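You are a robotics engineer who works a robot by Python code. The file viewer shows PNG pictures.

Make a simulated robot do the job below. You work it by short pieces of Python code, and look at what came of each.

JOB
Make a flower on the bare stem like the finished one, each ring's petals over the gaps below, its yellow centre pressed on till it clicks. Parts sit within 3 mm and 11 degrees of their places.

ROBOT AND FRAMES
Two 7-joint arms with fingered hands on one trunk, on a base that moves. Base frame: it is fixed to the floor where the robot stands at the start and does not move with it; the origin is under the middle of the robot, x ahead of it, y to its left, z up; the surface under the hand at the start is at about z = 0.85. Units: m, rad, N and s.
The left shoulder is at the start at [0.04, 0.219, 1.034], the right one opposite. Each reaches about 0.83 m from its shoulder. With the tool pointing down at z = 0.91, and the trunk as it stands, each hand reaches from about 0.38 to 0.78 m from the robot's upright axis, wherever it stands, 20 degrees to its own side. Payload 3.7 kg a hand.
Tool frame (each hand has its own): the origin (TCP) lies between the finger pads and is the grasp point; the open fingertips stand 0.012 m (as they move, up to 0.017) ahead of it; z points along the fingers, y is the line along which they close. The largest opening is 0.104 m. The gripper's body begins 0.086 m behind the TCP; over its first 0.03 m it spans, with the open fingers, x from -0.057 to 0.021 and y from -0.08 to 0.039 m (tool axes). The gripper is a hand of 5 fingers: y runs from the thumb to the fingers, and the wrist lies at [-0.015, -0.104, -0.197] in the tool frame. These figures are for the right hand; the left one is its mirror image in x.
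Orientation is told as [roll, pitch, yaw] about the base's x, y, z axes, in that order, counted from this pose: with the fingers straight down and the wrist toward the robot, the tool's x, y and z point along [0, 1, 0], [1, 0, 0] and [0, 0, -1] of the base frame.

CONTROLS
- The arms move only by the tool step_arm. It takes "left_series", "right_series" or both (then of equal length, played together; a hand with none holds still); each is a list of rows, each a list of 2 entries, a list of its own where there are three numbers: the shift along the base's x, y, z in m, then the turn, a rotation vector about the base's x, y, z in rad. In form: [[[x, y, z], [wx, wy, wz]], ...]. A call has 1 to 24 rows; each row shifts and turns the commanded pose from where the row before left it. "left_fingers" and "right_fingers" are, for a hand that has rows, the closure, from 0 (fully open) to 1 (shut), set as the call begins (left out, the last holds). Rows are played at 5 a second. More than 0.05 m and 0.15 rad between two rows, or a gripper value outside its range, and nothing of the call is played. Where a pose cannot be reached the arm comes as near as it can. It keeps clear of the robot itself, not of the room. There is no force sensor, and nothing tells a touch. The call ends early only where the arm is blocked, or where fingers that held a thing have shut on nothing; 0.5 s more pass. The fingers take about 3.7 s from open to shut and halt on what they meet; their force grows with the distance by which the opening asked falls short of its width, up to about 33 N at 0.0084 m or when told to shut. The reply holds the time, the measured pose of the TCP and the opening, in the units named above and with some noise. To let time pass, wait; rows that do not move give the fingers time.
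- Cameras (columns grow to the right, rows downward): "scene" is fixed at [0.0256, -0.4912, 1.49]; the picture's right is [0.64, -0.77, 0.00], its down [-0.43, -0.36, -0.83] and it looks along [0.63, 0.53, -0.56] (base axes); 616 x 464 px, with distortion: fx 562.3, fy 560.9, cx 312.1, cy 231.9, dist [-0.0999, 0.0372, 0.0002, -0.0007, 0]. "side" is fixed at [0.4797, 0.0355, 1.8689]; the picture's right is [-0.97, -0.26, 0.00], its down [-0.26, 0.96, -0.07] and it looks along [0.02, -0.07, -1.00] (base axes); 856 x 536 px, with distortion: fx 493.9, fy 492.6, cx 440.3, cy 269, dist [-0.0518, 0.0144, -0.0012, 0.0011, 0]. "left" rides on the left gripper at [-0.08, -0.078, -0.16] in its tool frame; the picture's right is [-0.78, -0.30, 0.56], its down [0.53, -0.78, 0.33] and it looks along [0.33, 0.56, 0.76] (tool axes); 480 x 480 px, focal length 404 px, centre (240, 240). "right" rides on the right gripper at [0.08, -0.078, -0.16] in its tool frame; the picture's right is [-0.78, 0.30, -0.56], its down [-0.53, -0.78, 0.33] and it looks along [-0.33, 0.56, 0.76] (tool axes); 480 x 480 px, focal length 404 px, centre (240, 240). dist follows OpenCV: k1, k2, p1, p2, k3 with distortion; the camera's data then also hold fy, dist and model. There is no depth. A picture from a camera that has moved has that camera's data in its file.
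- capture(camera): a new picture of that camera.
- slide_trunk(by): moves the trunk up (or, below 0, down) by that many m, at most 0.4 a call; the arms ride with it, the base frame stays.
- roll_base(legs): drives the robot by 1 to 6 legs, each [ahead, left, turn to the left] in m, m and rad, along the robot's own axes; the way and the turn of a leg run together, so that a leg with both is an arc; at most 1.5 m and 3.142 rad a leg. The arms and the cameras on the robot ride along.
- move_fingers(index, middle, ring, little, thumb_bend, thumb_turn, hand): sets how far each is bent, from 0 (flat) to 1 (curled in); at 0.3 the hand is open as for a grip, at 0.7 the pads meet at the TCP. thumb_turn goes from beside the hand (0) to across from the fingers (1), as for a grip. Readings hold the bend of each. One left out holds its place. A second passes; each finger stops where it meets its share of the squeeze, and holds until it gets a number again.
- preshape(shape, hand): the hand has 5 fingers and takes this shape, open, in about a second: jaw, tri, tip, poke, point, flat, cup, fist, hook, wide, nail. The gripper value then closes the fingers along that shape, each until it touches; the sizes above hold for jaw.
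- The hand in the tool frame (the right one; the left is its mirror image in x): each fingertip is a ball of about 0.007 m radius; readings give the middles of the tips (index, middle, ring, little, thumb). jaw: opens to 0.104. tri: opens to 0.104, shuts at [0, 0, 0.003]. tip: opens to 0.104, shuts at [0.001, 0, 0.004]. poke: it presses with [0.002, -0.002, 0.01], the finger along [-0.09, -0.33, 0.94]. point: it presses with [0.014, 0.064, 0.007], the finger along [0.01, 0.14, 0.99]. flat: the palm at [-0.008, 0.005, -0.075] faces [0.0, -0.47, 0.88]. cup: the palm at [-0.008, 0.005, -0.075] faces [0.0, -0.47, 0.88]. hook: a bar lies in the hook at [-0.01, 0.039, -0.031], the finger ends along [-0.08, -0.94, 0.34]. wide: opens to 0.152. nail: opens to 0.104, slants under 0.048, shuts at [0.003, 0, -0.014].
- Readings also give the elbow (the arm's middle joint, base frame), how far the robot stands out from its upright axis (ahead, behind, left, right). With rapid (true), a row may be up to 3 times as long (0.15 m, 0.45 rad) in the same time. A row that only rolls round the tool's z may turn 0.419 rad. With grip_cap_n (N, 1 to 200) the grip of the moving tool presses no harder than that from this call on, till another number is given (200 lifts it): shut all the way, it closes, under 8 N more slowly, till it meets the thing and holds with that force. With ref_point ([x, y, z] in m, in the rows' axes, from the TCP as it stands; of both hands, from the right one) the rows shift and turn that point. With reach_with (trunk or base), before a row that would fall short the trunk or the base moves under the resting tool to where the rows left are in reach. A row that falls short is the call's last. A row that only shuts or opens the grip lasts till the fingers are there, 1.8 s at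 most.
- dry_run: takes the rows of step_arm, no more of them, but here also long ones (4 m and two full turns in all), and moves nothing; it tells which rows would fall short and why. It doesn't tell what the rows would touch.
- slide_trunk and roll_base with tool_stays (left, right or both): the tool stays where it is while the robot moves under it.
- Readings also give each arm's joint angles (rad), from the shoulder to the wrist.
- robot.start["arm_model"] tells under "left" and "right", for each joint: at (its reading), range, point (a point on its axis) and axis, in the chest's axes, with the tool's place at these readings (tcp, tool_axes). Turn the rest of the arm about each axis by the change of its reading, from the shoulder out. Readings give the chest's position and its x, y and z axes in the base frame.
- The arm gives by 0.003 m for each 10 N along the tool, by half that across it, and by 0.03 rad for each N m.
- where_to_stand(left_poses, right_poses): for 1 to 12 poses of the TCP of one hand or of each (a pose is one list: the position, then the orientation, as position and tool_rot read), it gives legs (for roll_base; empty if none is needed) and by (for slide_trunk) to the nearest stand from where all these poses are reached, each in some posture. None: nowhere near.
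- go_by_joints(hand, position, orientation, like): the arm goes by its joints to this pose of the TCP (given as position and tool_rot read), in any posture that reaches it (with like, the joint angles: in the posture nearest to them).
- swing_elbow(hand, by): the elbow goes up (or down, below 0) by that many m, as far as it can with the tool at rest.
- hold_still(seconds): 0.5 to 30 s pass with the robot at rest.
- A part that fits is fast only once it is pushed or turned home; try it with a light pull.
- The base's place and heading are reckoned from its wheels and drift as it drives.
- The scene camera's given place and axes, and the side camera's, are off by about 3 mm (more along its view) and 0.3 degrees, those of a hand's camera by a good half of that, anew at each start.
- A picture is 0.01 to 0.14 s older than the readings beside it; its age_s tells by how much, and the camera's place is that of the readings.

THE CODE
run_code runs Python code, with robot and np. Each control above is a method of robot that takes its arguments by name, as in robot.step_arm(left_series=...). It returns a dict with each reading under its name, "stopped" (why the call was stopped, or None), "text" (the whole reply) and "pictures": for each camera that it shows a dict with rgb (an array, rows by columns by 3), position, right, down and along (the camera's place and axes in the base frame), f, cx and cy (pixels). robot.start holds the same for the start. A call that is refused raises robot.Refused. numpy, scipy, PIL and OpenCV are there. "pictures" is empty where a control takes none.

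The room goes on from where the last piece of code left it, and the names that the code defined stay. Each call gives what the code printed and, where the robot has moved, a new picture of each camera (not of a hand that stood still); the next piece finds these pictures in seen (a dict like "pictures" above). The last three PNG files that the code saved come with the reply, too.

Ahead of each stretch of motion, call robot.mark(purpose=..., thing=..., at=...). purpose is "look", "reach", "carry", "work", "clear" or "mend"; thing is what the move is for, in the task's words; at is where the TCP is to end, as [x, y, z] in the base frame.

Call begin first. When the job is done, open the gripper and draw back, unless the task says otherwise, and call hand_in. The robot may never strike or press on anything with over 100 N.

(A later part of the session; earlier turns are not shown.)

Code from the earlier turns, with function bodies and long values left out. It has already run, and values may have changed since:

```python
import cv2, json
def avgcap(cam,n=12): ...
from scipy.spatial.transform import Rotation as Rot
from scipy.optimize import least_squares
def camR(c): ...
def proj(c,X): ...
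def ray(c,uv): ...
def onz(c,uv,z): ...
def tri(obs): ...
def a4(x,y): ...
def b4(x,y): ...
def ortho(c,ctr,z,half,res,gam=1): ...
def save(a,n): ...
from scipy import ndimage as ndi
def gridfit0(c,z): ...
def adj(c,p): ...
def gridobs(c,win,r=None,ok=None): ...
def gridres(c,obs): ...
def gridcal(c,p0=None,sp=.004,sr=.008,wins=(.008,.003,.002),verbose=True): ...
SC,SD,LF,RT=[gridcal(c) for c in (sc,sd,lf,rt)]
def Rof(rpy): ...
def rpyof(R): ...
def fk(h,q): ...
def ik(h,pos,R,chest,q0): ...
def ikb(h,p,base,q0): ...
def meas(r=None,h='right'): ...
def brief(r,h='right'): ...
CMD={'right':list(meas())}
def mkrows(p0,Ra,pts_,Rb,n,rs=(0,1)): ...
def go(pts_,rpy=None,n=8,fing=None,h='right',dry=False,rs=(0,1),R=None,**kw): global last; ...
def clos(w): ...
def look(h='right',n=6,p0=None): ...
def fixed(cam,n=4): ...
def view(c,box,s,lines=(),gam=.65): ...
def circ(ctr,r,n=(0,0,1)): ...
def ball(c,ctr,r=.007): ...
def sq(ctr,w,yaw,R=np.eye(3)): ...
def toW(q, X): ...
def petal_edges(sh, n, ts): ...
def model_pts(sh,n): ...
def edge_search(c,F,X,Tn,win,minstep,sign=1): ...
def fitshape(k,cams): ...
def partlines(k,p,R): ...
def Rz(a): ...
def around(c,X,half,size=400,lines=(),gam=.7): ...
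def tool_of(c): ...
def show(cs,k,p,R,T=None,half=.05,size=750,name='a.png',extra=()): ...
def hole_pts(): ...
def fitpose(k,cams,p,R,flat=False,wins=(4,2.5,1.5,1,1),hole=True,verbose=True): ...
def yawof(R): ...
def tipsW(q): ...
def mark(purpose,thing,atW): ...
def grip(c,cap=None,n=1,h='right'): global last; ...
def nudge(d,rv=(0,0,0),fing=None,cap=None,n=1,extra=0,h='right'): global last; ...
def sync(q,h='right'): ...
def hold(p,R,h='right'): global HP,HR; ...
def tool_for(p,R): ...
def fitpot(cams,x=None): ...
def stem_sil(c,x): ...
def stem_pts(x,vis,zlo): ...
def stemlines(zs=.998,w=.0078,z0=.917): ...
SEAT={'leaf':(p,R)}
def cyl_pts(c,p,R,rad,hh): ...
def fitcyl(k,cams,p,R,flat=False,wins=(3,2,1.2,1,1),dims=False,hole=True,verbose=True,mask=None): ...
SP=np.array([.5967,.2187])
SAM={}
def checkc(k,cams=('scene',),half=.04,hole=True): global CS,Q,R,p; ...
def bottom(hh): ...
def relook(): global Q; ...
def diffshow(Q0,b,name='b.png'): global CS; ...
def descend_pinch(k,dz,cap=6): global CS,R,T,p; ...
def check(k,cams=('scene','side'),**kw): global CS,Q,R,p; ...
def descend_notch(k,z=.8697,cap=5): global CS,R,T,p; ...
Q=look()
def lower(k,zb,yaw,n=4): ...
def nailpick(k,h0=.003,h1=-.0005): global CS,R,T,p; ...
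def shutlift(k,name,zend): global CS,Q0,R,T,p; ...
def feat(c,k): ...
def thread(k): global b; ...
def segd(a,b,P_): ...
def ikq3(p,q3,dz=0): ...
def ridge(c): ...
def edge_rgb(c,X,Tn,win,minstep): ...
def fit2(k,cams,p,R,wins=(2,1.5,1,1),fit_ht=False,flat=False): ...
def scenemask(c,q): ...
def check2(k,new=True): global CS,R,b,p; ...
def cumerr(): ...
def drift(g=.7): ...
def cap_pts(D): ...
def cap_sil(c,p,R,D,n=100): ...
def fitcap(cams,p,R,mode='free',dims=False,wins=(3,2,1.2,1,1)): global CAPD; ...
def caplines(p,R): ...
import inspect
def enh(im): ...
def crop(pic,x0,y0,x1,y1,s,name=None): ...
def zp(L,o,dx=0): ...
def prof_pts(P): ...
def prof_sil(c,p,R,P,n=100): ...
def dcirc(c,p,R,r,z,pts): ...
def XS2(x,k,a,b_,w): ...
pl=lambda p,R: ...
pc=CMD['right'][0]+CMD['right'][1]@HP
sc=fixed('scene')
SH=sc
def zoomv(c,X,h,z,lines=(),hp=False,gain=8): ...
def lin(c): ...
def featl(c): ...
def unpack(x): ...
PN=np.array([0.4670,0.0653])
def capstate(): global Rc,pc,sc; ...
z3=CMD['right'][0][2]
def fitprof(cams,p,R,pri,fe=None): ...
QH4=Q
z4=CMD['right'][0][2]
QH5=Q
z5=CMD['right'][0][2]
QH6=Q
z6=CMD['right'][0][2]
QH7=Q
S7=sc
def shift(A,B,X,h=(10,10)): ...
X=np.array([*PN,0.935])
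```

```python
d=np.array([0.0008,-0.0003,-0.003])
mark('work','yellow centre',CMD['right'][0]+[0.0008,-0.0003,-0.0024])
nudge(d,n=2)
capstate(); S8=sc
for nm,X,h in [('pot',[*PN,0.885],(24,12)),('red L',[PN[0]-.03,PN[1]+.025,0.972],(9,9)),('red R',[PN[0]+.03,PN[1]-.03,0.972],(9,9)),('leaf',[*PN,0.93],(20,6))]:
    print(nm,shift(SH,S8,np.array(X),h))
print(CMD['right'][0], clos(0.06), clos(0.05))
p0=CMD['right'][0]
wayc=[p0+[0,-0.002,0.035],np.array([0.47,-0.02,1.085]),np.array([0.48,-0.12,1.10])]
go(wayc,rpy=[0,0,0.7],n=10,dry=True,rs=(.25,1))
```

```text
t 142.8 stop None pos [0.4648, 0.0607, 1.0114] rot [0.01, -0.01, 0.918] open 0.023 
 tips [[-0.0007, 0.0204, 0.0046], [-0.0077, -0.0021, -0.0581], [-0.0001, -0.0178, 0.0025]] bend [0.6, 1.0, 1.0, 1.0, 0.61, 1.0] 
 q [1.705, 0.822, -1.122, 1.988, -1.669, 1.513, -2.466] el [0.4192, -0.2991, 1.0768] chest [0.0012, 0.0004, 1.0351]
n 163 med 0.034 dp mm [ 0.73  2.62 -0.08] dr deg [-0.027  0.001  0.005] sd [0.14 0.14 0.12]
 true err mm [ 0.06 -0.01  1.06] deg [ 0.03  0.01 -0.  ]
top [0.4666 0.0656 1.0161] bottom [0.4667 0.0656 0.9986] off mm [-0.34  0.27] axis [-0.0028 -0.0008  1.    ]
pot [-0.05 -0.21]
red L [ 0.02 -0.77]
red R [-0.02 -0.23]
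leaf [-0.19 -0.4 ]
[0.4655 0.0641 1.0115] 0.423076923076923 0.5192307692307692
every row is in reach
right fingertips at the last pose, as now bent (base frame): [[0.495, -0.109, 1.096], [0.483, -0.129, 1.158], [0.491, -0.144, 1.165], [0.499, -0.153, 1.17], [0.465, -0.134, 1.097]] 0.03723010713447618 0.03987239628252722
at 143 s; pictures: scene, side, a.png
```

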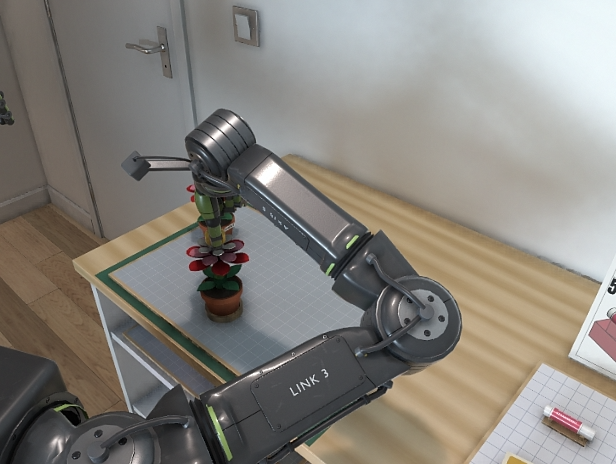

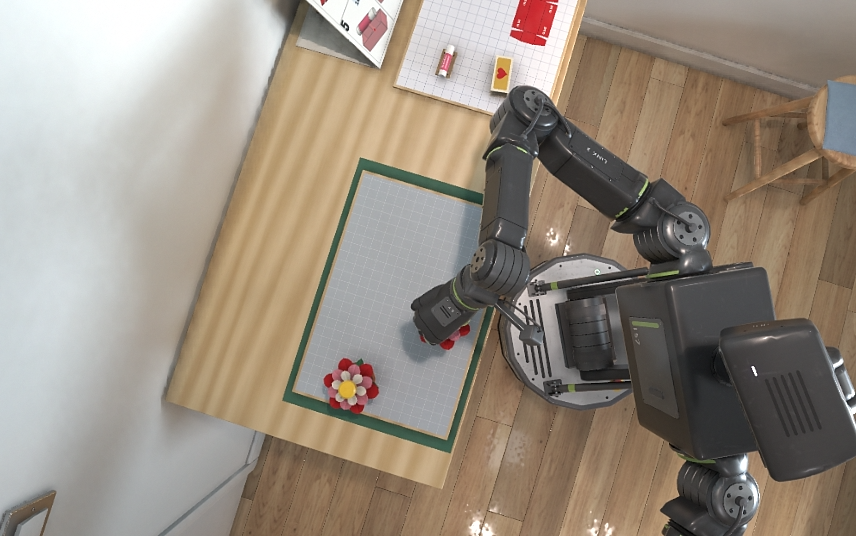

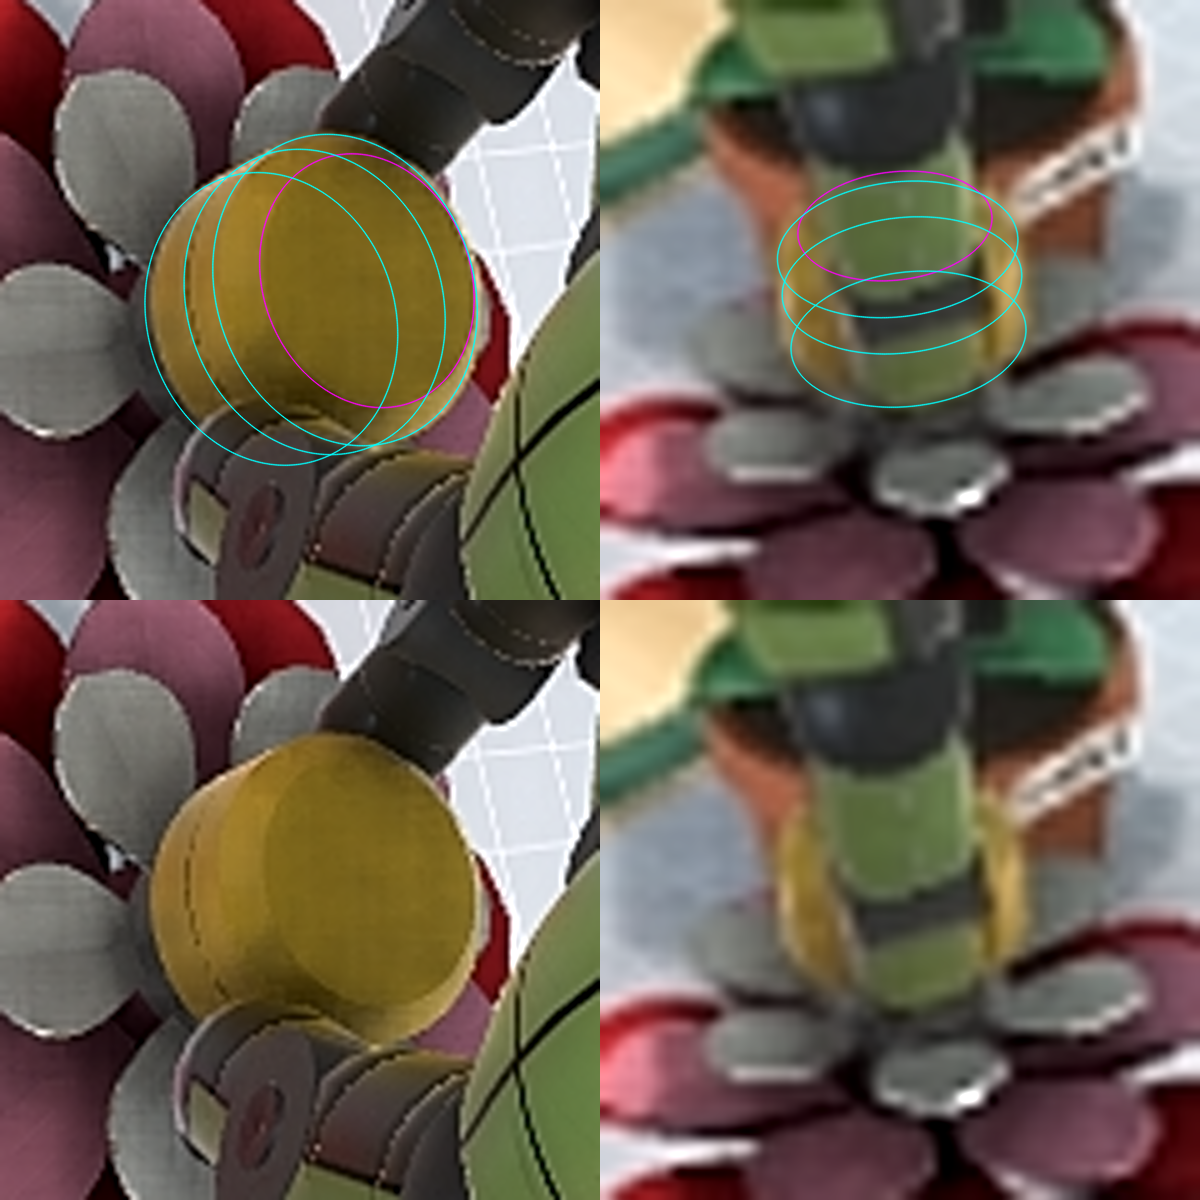

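```python
pe=np.array([0.47,-0.10,1.09])
mark('clear','yellow centre',pe)
grip(clos(0.052))
p0=CMD['right'][0]
go([p0+[0,-0.001,0.03],np.array([0.467,0.01,1.078]),pe],n=10,fing=0.0)
relook(); QF=Q; SF=fixed('scene'); DF=fixed('side')
rowsim=[np.hstack([around(c,np.array([*xy,0.97]),0.075,500) for c in (QF,SF,DF)]) for xy in (PN,SP)]
save(np.vstack(rowsim),'a.png')
```

```text
t 144.3 stop None pos [0.4653, 0.0613, 1.0113] rot [0.008, -0.01, 0.918] open 0.0525 
 tips [[-0.0013, 0.0346, 0.0035], [-0.0073, -0.0044, -0.0481], [-0.0006, -0.0345, 0.0025]] bend [0.49, 0.93, 0.95, 0.96, 0.5, 1.0] 
 q [1.707, 0.82, -1.122, 1.986, -1.667, 1.515, -2.468] el [0.4202, -0.2959, 1.0733] chest [0.001, 0.0004, 1.0351]
t 147.2 stop None pos [0.4678, -0.1029, 1.0922] rot [0.01, -0.01, 0.918] open 0.0961 
 tips [[-0.0001, 0.0559, 0.003], [-0.0073, -0.0044, -0.0481], [-0.0002, -0.0587, 0.0025]] bend [0.31, 0.93, 0.95, 0.96, 0.34, 0.97] 
 q [1.798, 1.175, -0.904, 1.908, -1.358, 1.724, -2.806] el [0.3595, -0.395, 1.0776] chest [0.0019, 0.0014, 1.0345]
 err mm [-2.2 -2.9  2.2] deg [-0.08  0.02 -0.07]
n 376 med 0.031 dp mm [1.42 2.15 0.93] dr deg [-0.012 -0.03  -0.007] sd [0.12 0.12 0.11]
 true err mm [1.11 0.24 1.31] deg [-0.   -0.   -0.01]
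at 148 s; pictures: scene, right, side, a.png
```

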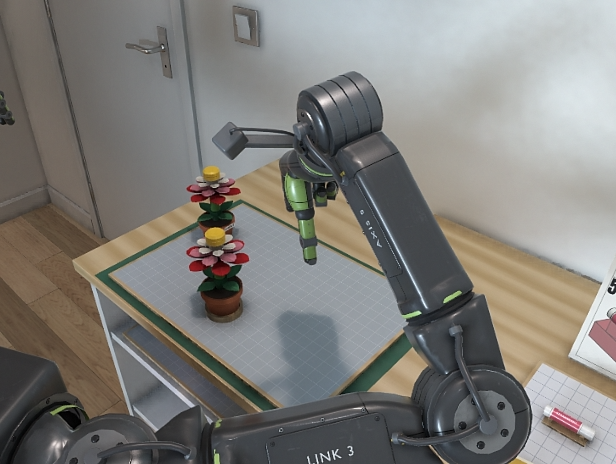

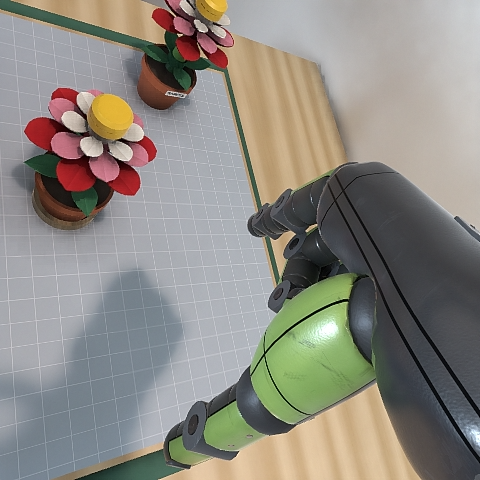

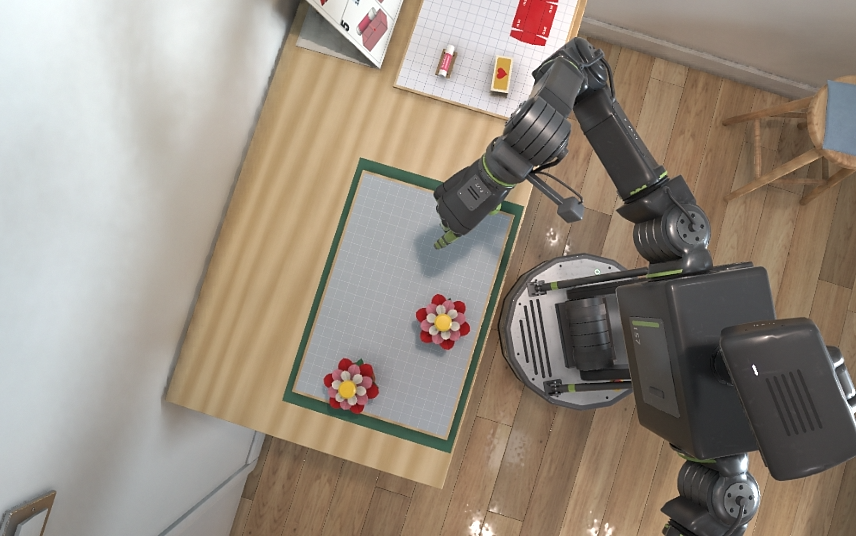

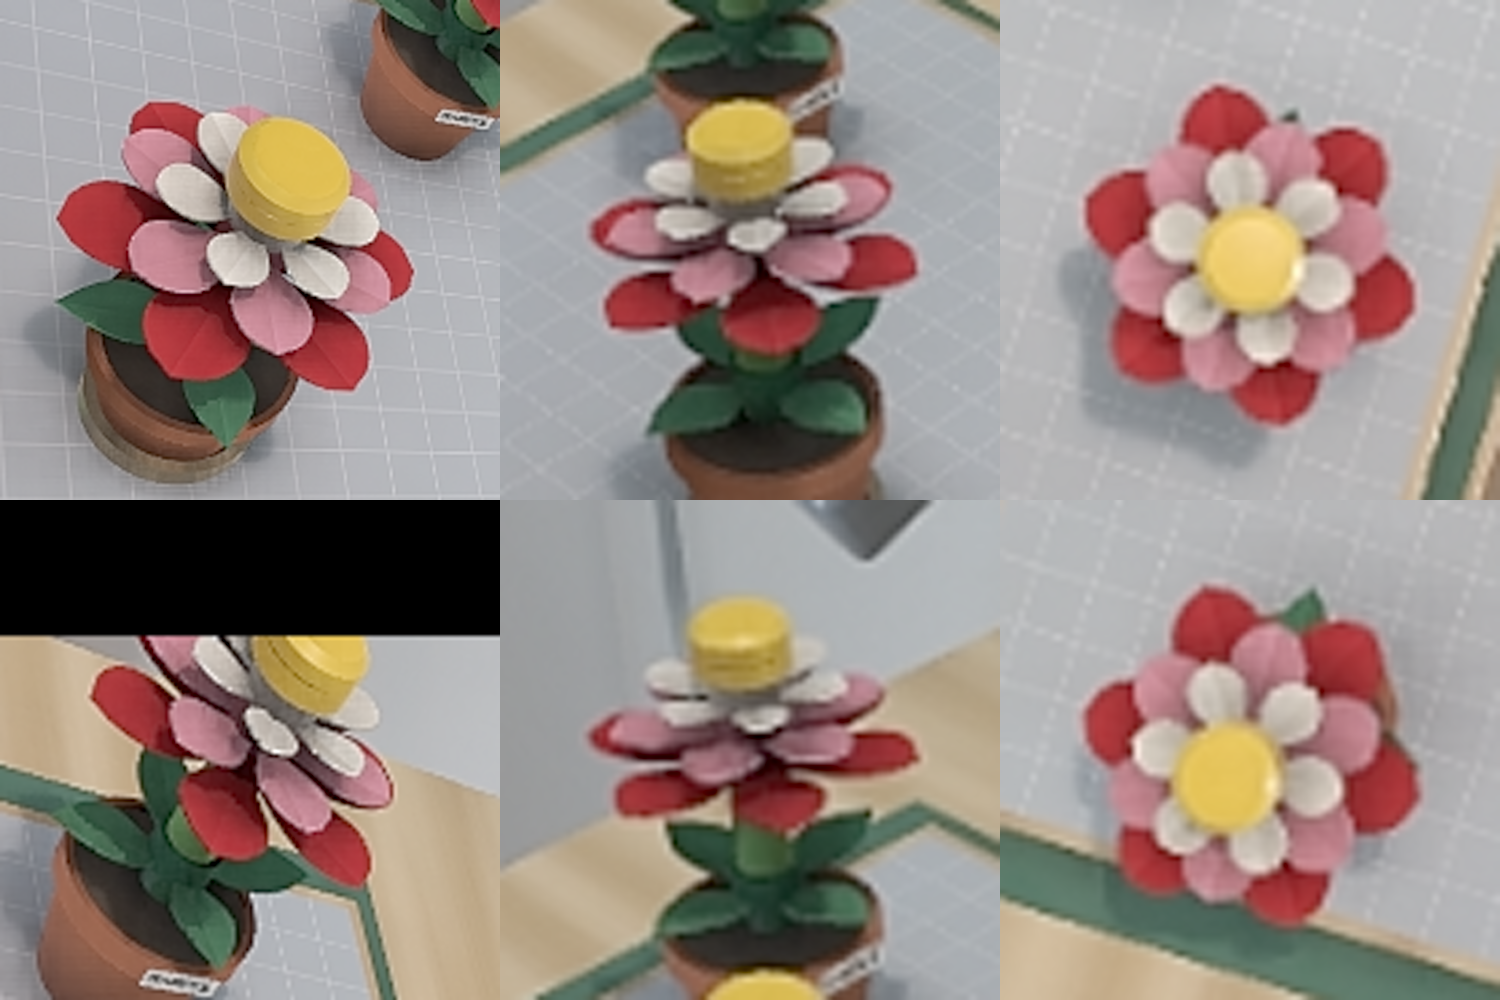

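```python
print('ours'); fitprof([QF,SF,DF],np.array([*PN,1.016]),np.eye(3),[.003,.003,.005,.1,.1])
print('sample'); fitprof([QH4,SF,DF],np.array([0.5962,0.2191,1.016]),np.eye(3),[.003,.003,.005,.1,.1])
for k in SEAT:
    try:
        p,R=fitpose(k,[QF,SF,DF],*SEAT[k],hole=False)[:2]
        print(k,'now',(p*1e3).round(1),Rot.from_matrix(R).as_euler('xyz',degrees=True).round(1),'sample',(SAM[k][0]*1e3).round(1),Rot.from_matrix(SAM[k][1]).as_euler('xyz',degrees=True).round(1))
    except Exception as e: print(k,e)
for nm,X,h in [('pot',[*PN,0.885],(24,12)),('leaf',[*PN,0.93],(20,6))]: print(nm,shift(SH,SF,np.array(X),h))
save(np.vstack([np.hstack([SD['rgb'],DF['rgb']]),np.pad(np.hstack([SC['rgb'],SF['rgb']]),((0,0),(0,480),(0,0)))]),'b.png')
```

```text
ours
 top [ 466.1    64.1  1015.86] axis [-0.0814 -0.1502  0.9853] med 0.22
sample
 top [ 596.78  219.76 1015.58] axis [-0.0016 -0.0004  1.    ] med 0.14
leaf 'leaf'
red 'red'
pink 'pink'
white 'white'
pot [-0.17  0.37]
leaf [0. 0.]
at 148 s; pictures: b.png
```

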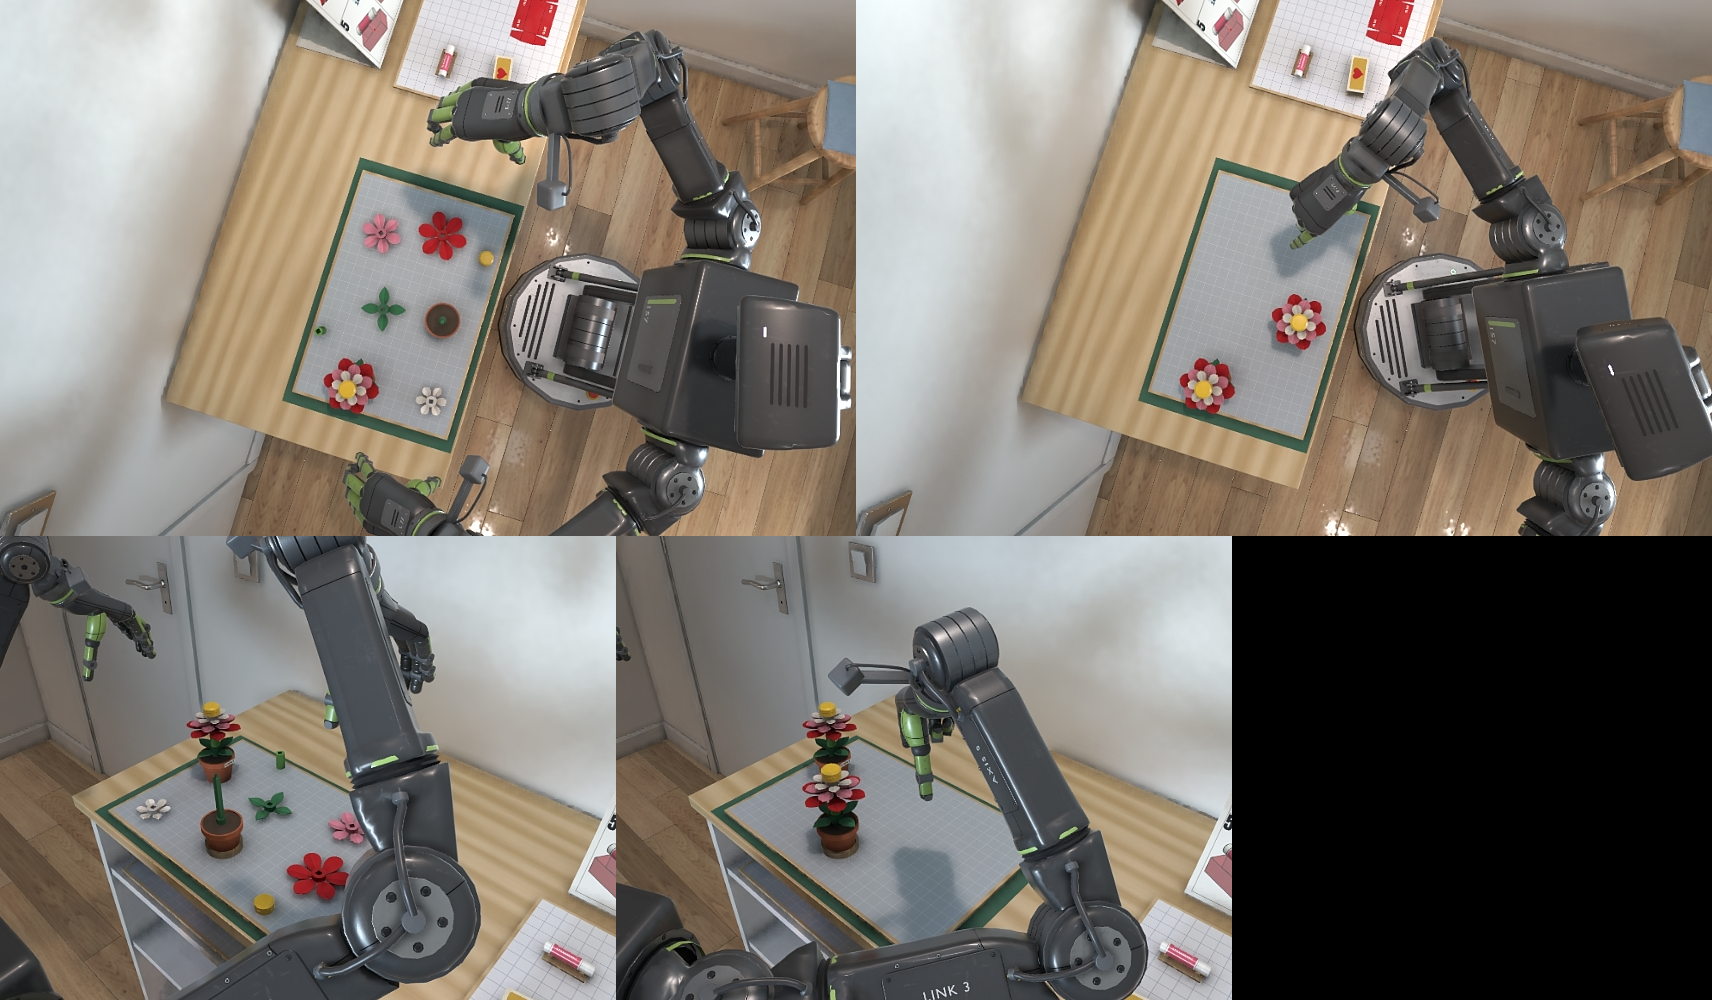

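```python
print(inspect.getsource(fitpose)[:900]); print(SAM.keys())
pu,Ru=fitprof([QF,SF,DF],np.array([*PN,1.016]),np.eye(3),[.003,.003,.005,1e-6,1e-6])
pf,Rf=fitprof([QF,SF,DF],pu,np.eye(3),[.003,.003,.005,.1,.1],featl)
pu2,_=fitprof([QF,SF,DF],pu,np.eye(3),[.003,.003,.005,1e-6,1e-6],featl)
psm,_=fitprof([QH4,SF,DF],np.array([0.5962,0.2191,1.016]),np.eye(3),[.003,.003,.005,1e-6,1e-6],featl)
X=pu-[0,0,.01]
save(np.vstack([np.hstack([zoomv(QF,X,40,7,l),zoomv(SF,X,20,14,l),zoomv(SF,psm-[0,0,.01],20,14,l2)]) for l,l2 in ((pl(pu2,Ru),pl(psm,Ru)),([],[]))]),'a.png')
```

```text
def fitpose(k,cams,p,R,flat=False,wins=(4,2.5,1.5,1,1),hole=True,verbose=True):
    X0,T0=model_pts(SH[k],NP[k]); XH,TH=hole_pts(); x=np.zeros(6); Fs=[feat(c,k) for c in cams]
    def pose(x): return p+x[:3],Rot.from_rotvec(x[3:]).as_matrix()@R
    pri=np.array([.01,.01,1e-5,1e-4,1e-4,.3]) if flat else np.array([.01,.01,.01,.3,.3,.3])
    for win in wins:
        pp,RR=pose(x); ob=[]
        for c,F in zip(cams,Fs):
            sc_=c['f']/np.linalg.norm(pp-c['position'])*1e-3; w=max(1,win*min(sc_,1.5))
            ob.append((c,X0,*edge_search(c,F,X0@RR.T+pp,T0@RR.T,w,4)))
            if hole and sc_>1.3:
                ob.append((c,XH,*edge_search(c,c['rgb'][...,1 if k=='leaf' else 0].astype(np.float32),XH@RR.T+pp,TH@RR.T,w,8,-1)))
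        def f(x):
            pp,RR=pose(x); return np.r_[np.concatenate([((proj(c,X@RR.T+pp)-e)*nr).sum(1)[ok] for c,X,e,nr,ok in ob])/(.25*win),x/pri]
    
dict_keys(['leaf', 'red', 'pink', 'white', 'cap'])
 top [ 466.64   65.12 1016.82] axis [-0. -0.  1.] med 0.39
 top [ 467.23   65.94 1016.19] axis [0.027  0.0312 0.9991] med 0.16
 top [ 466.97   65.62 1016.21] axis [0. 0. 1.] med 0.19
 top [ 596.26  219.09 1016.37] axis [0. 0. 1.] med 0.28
at 148 s; pictures: a.png
```

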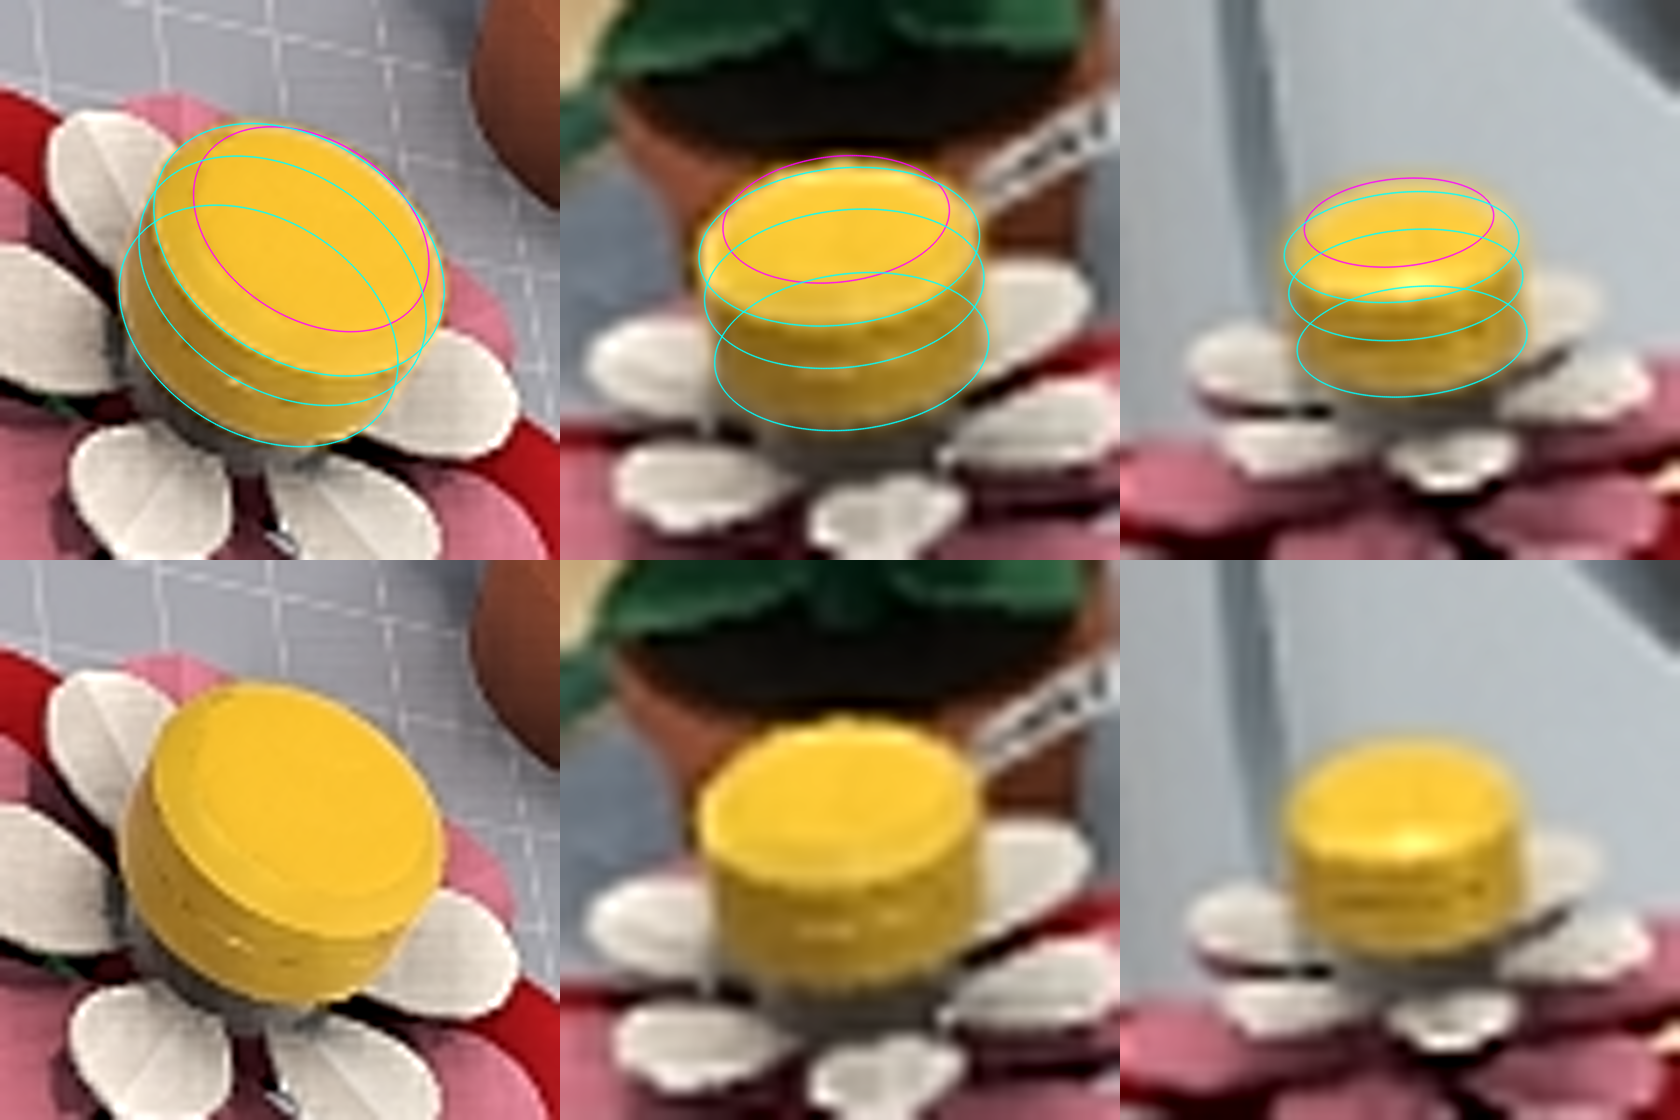

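```python
th=np.linspace(0,2*np.pi,360,endpoint=False)
def phase(c,xy,k,z,rs):
    F=feat(c,k); F=np.clip(F,0,None); acc=0
    if k=='white': F=c['rgb'][...,1].astype(np.float32)
    for r in rs:
        uv=proj(c,np.c_[xy[0]+r*np.cos(th),xy[1]+r*np.sin(th),z+0*th])-.5
        acc=acc+(ndi.map_coordinates(F,[uv[:,1],uv[:,0]],order=1)*np.exp(6j*th)).sum()
    return round(float(np.degrees(np.angle(acc))/6),1)
for nm,xy in (('ours',(0.4670,0.0654)),('sample',(0.5963,0.2191))):
    print(nm,[(k,phase(DF,xy,k,z,rs)) for k,z,rs in (('red',0.977,(.044,.046,.048)),('pink',0.987,(.034,.036,.038)),('white',0.996,(.023,.026,.028)))])
for nm,X,h in [('red L',[PN[0]-.035,PN[1]+.025,0.972],(7,7)),('red R',[PN[0]+.03,PN[1]-.03,0.972],(9,9)),('pink',[PN[0]-.02,PN[1]-.025,0.986],(16,4)),('white',[PN[0]-.014,PN[1]-.018,0.995],(8,4)),('leaf',[PN[0]-.02,PN[1]-.025,0.93],(24,5))]:
    print(nm,shift(SH,SF,np.array(X),h))
print('sample',shift(SD,DF,np.array([*SP,0.98]),(30,30)))
X=np.array([*PN,0.935])
save(np.hstack([zoomv(SH,X,60,5),zoomv(SF,X,60,5),zoomv(dict(SF,rgb=np.clip(128+2*(SF['rgb']-SH['rgb']),0,255)),X,60,5)]),'a.png')
```

```text
ours [('red', -3.5), ('pink', 26.5), ('white', -4.3)]
sample [('red', 0.9), ('pink', -28.9), ('white', 1.2)]
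red L [ 0. -0.]
red R [0.   0.04]
pink [-0.21 -0.15]
white [-0.39  0.22]
leaf [-0.03  0.15]
sample [0.   0.02]
at 148 s; pictures: a.png
```

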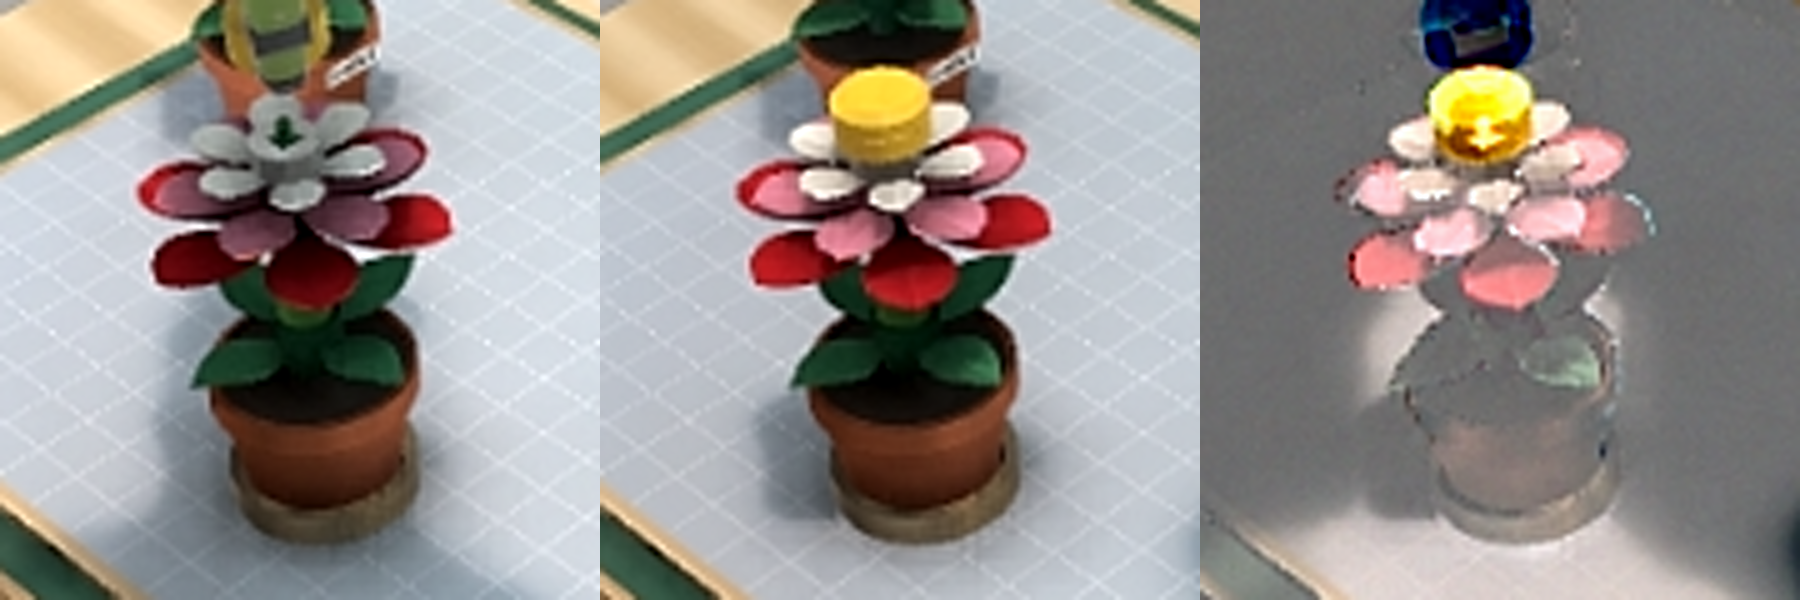

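Request:
hand_in()

```text
Handed in.
```

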